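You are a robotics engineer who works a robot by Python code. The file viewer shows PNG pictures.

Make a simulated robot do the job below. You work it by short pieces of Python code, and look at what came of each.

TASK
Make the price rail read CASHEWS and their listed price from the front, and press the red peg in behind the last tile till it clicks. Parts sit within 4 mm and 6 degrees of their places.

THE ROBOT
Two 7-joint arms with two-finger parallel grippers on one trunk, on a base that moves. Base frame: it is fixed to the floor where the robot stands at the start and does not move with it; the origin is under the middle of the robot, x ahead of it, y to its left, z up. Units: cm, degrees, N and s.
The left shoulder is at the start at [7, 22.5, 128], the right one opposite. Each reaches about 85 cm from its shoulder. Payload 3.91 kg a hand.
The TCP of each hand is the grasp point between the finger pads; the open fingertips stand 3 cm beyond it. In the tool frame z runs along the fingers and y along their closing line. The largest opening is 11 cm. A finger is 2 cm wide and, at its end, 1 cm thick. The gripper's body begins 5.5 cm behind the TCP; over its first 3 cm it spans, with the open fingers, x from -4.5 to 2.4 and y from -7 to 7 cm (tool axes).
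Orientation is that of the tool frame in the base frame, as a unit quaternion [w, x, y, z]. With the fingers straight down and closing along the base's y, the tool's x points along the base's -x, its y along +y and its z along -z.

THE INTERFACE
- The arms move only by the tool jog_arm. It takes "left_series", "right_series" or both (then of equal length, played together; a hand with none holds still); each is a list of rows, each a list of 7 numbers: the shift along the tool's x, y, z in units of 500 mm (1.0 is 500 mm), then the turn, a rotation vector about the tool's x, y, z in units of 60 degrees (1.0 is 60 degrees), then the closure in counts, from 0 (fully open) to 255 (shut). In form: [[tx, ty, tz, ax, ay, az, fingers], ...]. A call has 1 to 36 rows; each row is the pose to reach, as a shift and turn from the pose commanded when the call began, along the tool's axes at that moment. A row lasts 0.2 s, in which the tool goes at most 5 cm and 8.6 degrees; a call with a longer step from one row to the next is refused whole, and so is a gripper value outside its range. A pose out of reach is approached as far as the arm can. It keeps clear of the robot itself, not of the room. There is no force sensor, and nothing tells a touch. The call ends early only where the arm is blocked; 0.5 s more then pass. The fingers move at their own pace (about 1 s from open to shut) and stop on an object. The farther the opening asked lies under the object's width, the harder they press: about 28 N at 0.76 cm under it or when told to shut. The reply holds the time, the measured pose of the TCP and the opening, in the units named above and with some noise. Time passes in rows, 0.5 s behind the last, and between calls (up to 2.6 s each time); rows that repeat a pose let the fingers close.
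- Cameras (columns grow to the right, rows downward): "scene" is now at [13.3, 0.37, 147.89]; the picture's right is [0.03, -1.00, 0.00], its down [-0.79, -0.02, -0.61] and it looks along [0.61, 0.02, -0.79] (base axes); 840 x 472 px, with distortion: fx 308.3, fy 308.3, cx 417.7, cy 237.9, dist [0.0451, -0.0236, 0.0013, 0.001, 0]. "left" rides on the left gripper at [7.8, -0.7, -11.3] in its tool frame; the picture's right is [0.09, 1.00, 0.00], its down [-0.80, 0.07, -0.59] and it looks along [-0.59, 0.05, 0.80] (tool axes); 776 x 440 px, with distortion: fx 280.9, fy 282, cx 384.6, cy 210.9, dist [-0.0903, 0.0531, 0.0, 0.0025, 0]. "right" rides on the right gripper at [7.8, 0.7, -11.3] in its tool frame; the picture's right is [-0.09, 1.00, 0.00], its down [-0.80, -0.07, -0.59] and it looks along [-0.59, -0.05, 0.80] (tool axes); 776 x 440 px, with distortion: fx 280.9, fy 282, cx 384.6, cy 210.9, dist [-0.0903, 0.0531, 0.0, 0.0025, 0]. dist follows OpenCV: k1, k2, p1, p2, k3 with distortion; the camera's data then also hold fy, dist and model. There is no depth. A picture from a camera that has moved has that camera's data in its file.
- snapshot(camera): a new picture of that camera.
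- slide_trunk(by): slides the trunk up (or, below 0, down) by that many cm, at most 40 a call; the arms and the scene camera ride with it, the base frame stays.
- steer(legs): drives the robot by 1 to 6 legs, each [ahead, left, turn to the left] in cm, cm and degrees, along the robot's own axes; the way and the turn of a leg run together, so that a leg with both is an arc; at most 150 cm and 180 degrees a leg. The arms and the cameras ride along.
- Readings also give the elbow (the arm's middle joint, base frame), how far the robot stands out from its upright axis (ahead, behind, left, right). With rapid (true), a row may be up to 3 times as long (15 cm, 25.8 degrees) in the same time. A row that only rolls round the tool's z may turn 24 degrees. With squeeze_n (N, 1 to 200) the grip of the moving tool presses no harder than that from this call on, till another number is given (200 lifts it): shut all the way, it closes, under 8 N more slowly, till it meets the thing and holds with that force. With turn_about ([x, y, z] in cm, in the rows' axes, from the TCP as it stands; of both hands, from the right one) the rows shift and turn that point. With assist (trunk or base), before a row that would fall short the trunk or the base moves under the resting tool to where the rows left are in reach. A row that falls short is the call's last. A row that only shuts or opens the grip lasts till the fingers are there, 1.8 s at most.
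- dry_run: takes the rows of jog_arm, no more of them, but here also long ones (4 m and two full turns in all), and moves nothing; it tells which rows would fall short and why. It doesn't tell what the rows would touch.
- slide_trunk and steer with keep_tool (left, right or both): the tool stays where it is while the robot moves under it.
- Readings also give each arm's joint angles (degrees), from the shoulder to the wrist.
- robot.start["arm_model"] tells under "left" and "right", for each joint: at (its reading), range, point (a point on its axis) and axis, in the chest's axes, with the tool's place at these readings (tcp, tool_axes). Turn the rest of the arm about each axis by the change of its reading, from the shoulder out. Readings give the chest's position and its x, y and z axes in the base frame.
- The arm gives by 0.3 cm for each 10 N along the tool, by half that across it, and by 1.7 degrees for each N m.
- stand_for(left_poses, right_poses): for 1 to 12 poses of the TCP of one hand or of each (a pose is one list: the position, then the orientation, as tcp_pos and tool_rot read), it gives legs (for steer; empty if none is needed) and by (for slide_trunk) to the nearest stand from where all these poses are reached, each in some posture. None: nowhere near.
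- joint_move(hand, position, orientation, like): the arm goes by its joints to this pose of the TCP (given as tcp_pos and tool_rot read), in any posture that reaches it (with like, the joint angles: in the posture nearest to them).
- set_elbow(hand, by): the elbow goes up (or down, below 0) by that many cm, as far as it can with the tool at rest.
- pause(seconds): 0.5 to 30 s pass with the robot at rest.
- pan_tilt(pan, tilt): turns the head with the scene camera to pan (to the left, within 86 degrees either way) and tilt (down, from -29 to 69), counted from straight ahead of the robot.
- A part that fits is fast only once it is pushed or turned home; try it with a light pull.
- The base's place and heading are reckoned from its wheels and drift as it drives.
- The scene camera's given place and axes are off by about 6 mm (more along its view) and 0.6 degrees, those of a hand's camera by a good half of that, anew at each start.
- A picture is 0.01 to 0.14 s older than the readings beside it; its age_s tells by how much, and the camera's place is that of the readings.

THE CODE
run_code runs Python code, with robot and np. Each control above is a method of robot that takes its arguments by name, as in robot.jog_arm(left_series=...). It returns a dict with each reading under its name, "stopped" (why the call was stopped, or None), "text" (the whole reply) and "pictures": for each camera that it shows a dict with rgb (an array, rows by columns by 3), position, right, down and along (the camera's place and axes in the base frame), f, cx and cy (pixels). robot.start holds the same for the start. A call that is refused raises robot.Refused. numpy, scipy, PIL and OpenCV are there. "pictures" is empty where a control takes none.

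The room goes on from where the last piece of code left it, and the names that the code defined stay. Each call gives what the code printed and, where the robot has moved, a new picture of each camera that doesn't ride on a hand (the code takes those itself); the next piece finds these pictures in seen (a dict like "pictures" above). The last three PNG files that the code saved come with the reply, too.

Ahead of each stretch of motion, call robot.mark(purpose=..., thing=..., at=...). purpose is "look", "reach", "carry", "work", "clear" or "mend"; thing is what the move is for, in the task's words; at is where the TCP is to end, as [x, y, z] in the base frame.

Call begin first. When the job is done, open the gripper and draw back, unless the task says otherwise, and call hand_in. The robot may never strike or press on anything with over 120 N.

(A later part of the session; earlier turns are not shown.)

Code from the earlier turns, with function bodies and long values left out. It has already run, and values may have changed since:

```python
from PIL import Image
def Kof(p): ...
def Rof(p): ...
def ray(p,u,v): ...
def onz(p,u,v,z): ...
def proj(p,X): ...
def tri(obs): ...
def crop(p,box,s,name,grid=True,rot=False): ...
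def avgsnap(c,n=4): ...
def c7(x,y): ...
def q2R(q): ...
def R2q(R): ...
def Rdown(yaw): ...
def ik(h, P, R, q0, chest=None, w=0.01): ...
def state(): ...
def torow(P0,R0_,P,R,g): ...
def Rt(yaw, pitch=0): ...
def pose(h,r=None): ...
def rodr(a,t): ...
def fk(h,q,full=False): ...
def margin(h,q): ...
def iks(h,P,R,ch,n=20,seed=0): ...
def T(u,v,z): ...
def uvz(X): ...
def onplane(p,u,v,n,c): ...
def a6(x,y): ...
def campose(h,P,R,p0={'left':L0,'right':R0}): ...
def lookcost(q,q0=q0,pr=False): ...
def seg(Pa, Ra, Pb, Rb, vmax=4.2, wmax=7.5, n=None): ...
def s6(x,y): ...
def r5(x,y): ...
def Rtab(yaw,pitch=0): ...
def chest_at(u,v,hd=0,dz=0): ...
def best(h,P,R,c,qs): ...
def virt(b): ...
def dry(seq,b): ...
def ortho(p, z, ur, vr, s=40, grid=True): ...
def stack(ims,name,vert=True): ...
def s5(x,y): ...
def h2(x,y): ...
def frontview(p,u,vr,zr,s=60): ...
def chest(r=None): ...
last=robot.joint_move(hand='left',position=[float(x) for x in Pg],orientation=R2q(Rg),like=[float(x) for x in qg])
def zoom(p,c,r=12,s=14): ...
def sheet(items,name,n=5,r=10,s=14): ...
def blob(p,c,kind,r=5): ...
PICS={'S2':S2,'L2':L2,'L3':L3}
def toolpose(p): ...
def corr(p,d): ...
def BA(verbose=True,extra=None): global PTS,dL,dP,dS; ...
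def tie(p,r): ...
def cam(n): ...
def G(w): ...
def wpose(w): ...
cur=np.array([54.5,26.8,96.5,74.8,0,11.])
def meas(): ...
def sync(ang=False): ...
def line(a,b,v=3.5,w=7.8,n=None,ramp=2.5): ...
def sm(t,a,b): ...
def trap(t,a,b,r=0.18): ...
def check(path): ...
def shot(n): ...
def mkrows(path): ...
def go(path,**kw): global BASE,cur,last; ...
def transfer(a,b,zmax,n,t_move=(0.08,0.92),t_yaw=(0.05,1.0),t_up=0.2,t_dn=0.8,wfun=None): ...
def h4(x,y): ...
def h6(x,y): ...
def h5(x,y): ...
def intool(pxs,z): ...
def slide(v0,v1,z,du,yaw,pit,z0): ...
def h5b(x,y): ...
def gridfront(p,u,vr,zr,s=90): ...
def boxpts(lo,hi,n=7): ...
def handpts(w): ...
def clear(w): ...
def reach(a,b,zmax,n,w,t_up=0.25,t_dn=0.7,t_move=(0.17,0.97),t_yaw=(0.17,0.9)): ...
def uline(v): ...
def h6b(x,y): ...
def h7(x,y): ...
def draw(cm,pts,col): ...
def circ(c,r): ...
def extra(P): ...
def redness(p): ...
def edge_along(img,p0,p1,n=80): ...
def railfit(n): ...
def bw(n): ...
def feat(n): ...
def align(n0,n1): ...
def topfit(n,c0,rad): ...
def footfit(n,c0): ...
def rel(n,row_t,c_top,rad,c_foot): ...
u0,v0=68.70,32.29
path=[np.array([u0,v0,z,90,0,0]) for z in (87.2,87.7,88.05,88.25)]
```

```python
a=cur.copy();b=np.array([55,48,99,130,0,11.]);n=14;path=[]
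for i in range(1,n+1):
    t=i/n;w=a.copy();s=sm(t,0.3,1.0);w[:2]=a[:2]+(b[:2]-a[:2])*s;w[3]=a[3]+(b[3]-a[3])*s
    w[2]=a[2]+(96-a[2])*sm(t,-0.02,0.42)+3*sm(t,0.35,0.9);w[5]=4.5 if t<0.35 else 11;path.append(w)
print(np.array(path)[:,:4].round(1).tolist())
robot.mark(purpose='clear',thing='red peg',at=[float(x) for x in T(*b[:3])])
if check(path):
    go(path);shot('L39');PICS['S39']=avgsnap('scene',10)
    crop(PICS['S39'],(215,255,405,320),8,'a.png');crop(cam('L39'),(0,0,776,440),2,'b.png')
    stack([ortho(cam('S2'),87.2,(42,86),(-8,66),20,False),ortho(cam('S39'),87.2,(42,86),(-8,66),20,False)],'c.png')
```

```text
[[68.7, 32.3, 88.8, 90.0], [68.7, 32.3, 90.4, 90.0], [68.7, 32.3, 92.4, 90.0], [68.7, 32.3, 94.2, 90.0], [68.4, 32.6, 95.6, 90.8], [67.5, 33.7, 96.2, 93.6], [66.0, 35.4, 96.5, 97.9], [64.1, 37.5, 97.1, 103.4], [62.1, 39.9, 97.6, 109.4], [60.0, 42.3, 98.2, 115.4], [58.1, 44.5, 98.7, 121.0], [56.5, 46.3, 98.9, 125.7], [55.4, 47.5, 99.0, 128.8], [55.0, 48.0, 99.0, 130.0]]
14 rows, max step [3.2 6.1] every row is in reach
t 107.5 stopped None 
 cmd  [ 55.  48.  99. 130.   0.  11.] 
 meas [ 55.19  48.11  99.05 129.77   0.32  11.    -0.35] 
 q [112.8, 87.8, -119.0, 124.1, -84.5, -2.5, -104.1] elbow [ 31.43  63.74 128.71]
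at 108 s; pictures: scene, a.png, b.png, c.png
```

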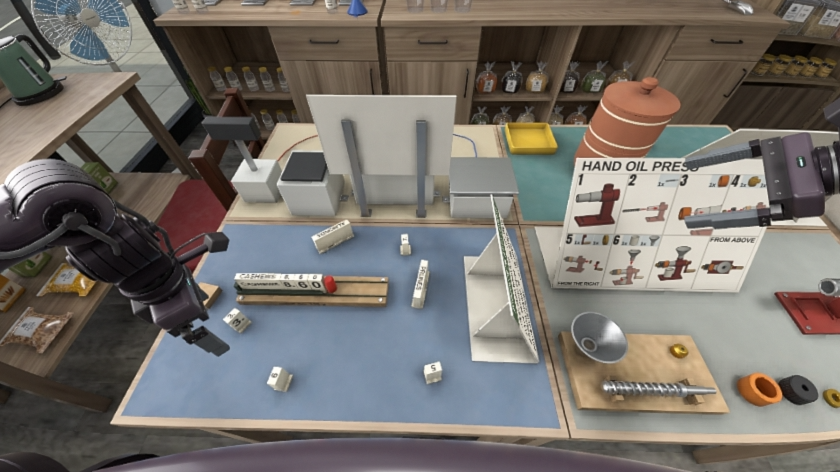

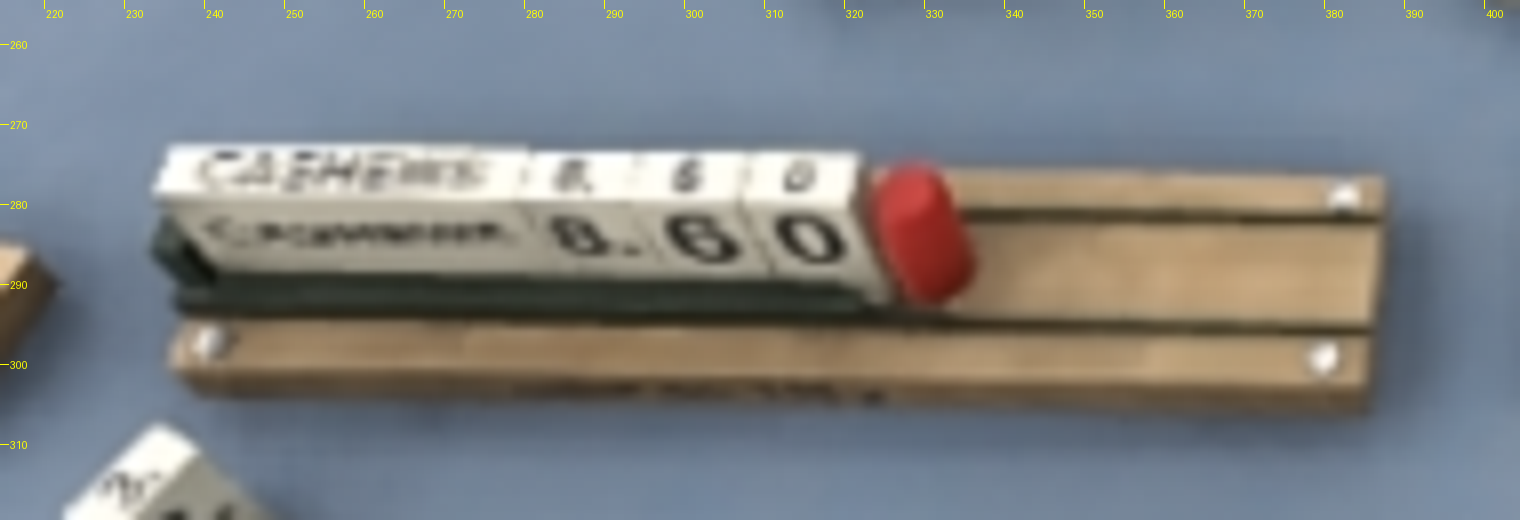

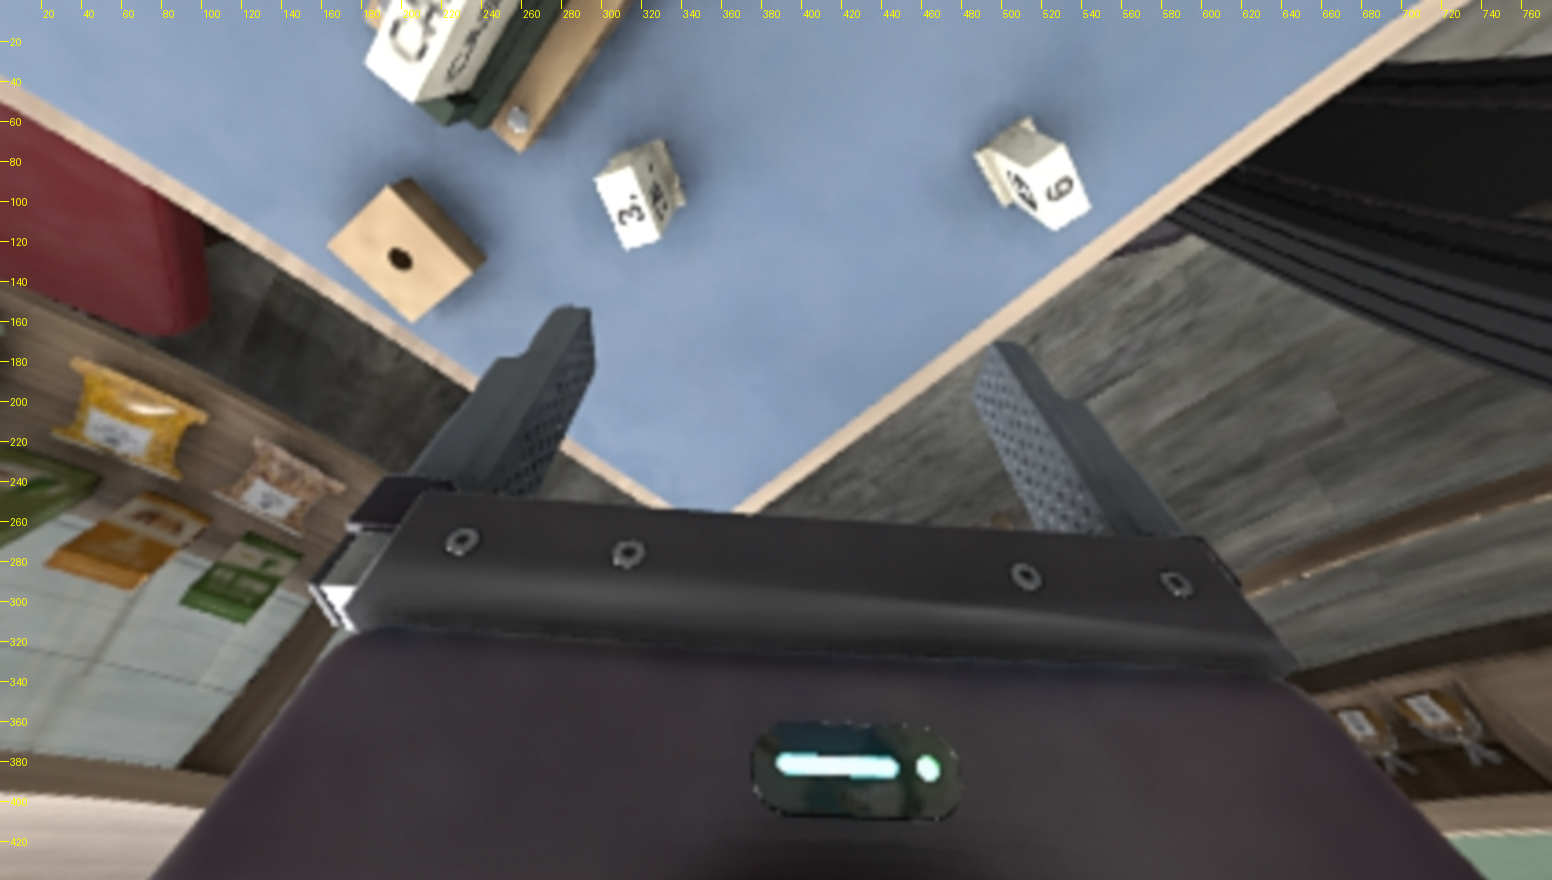

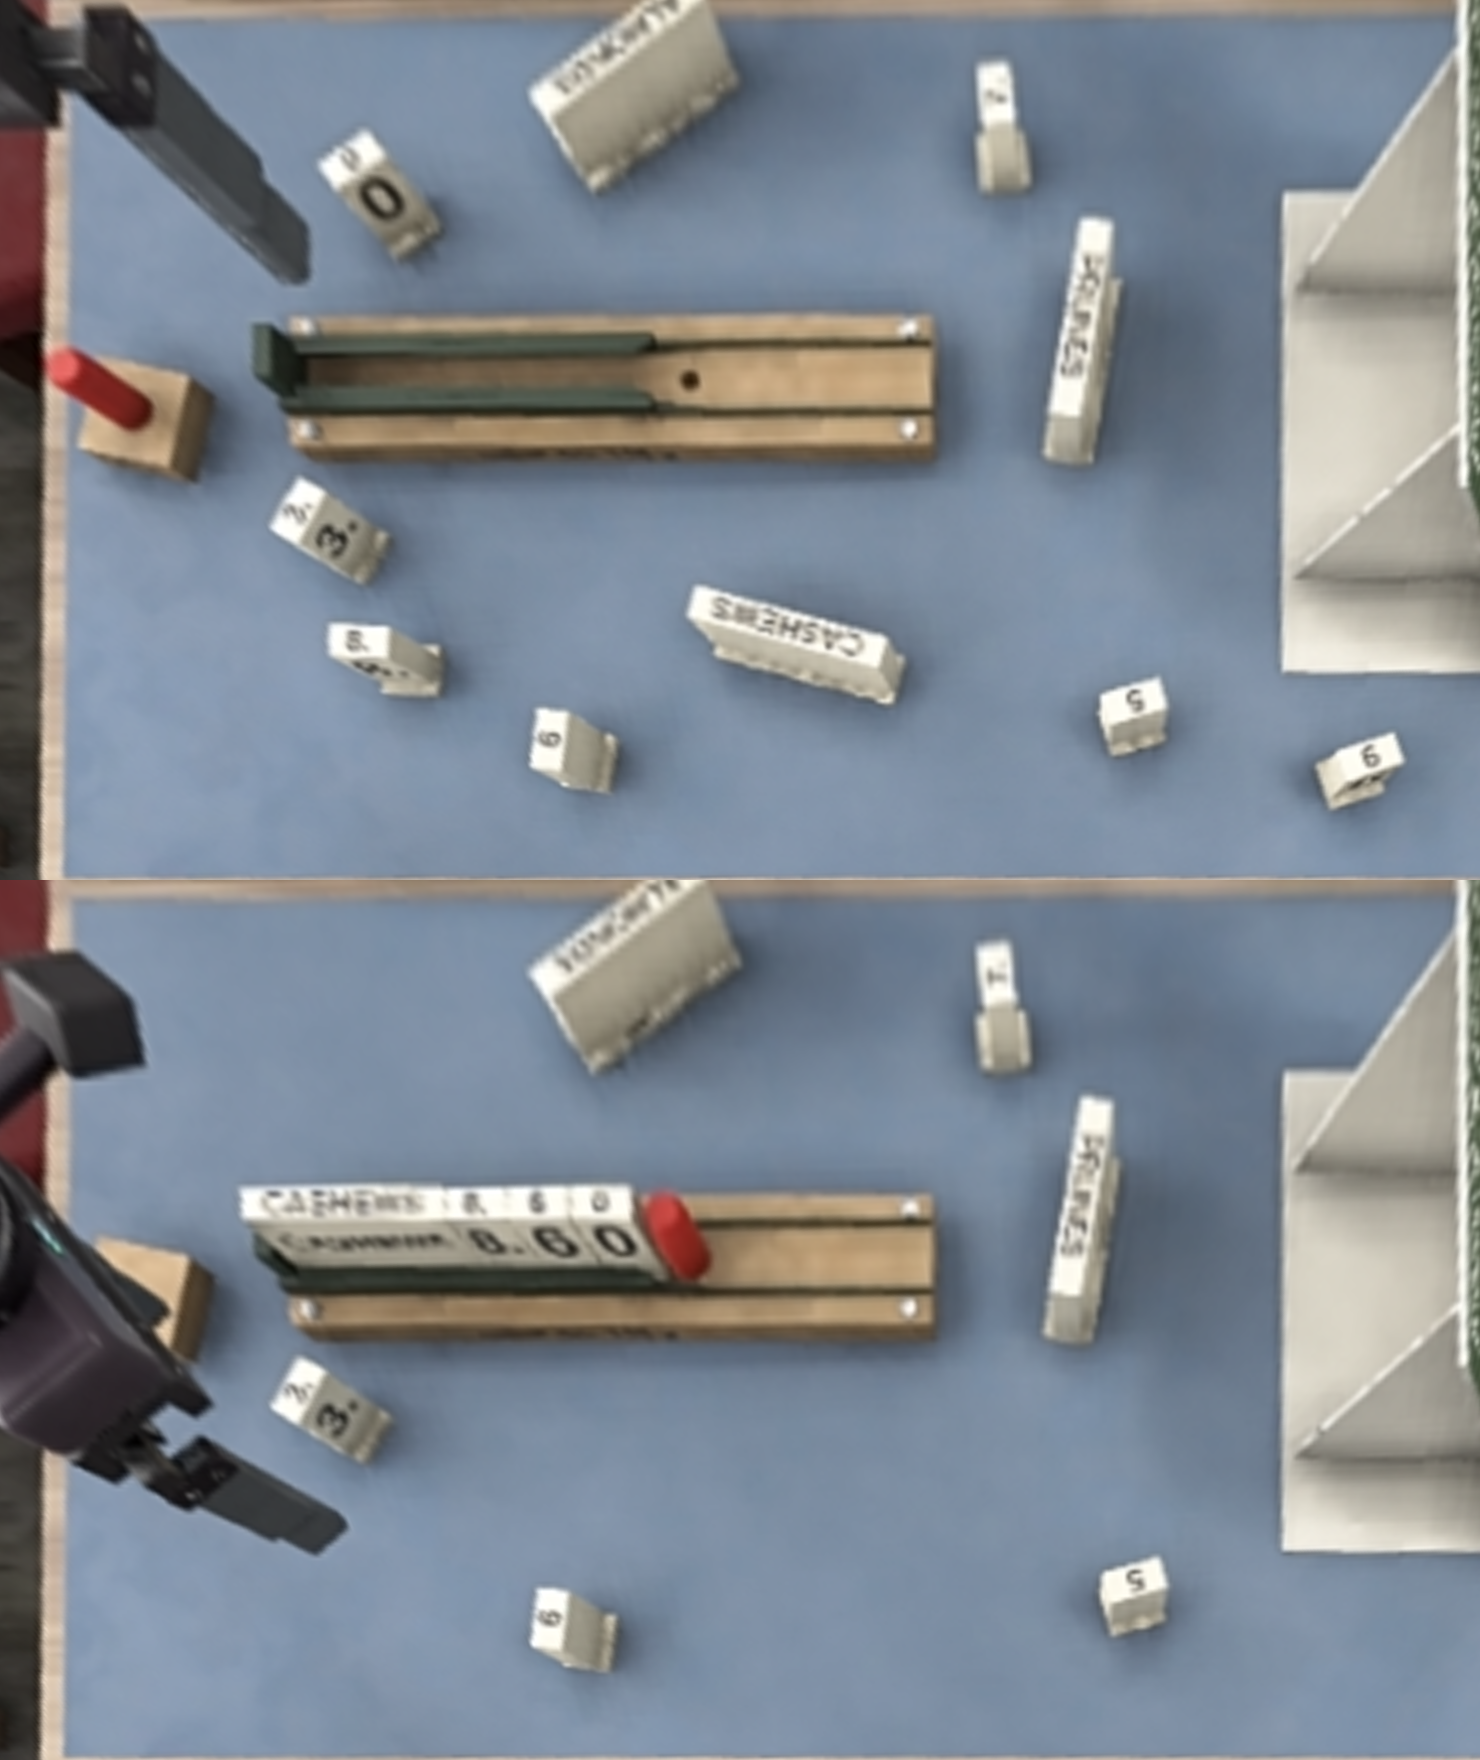

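Request:
hand_in()

```text
Handed in.
```

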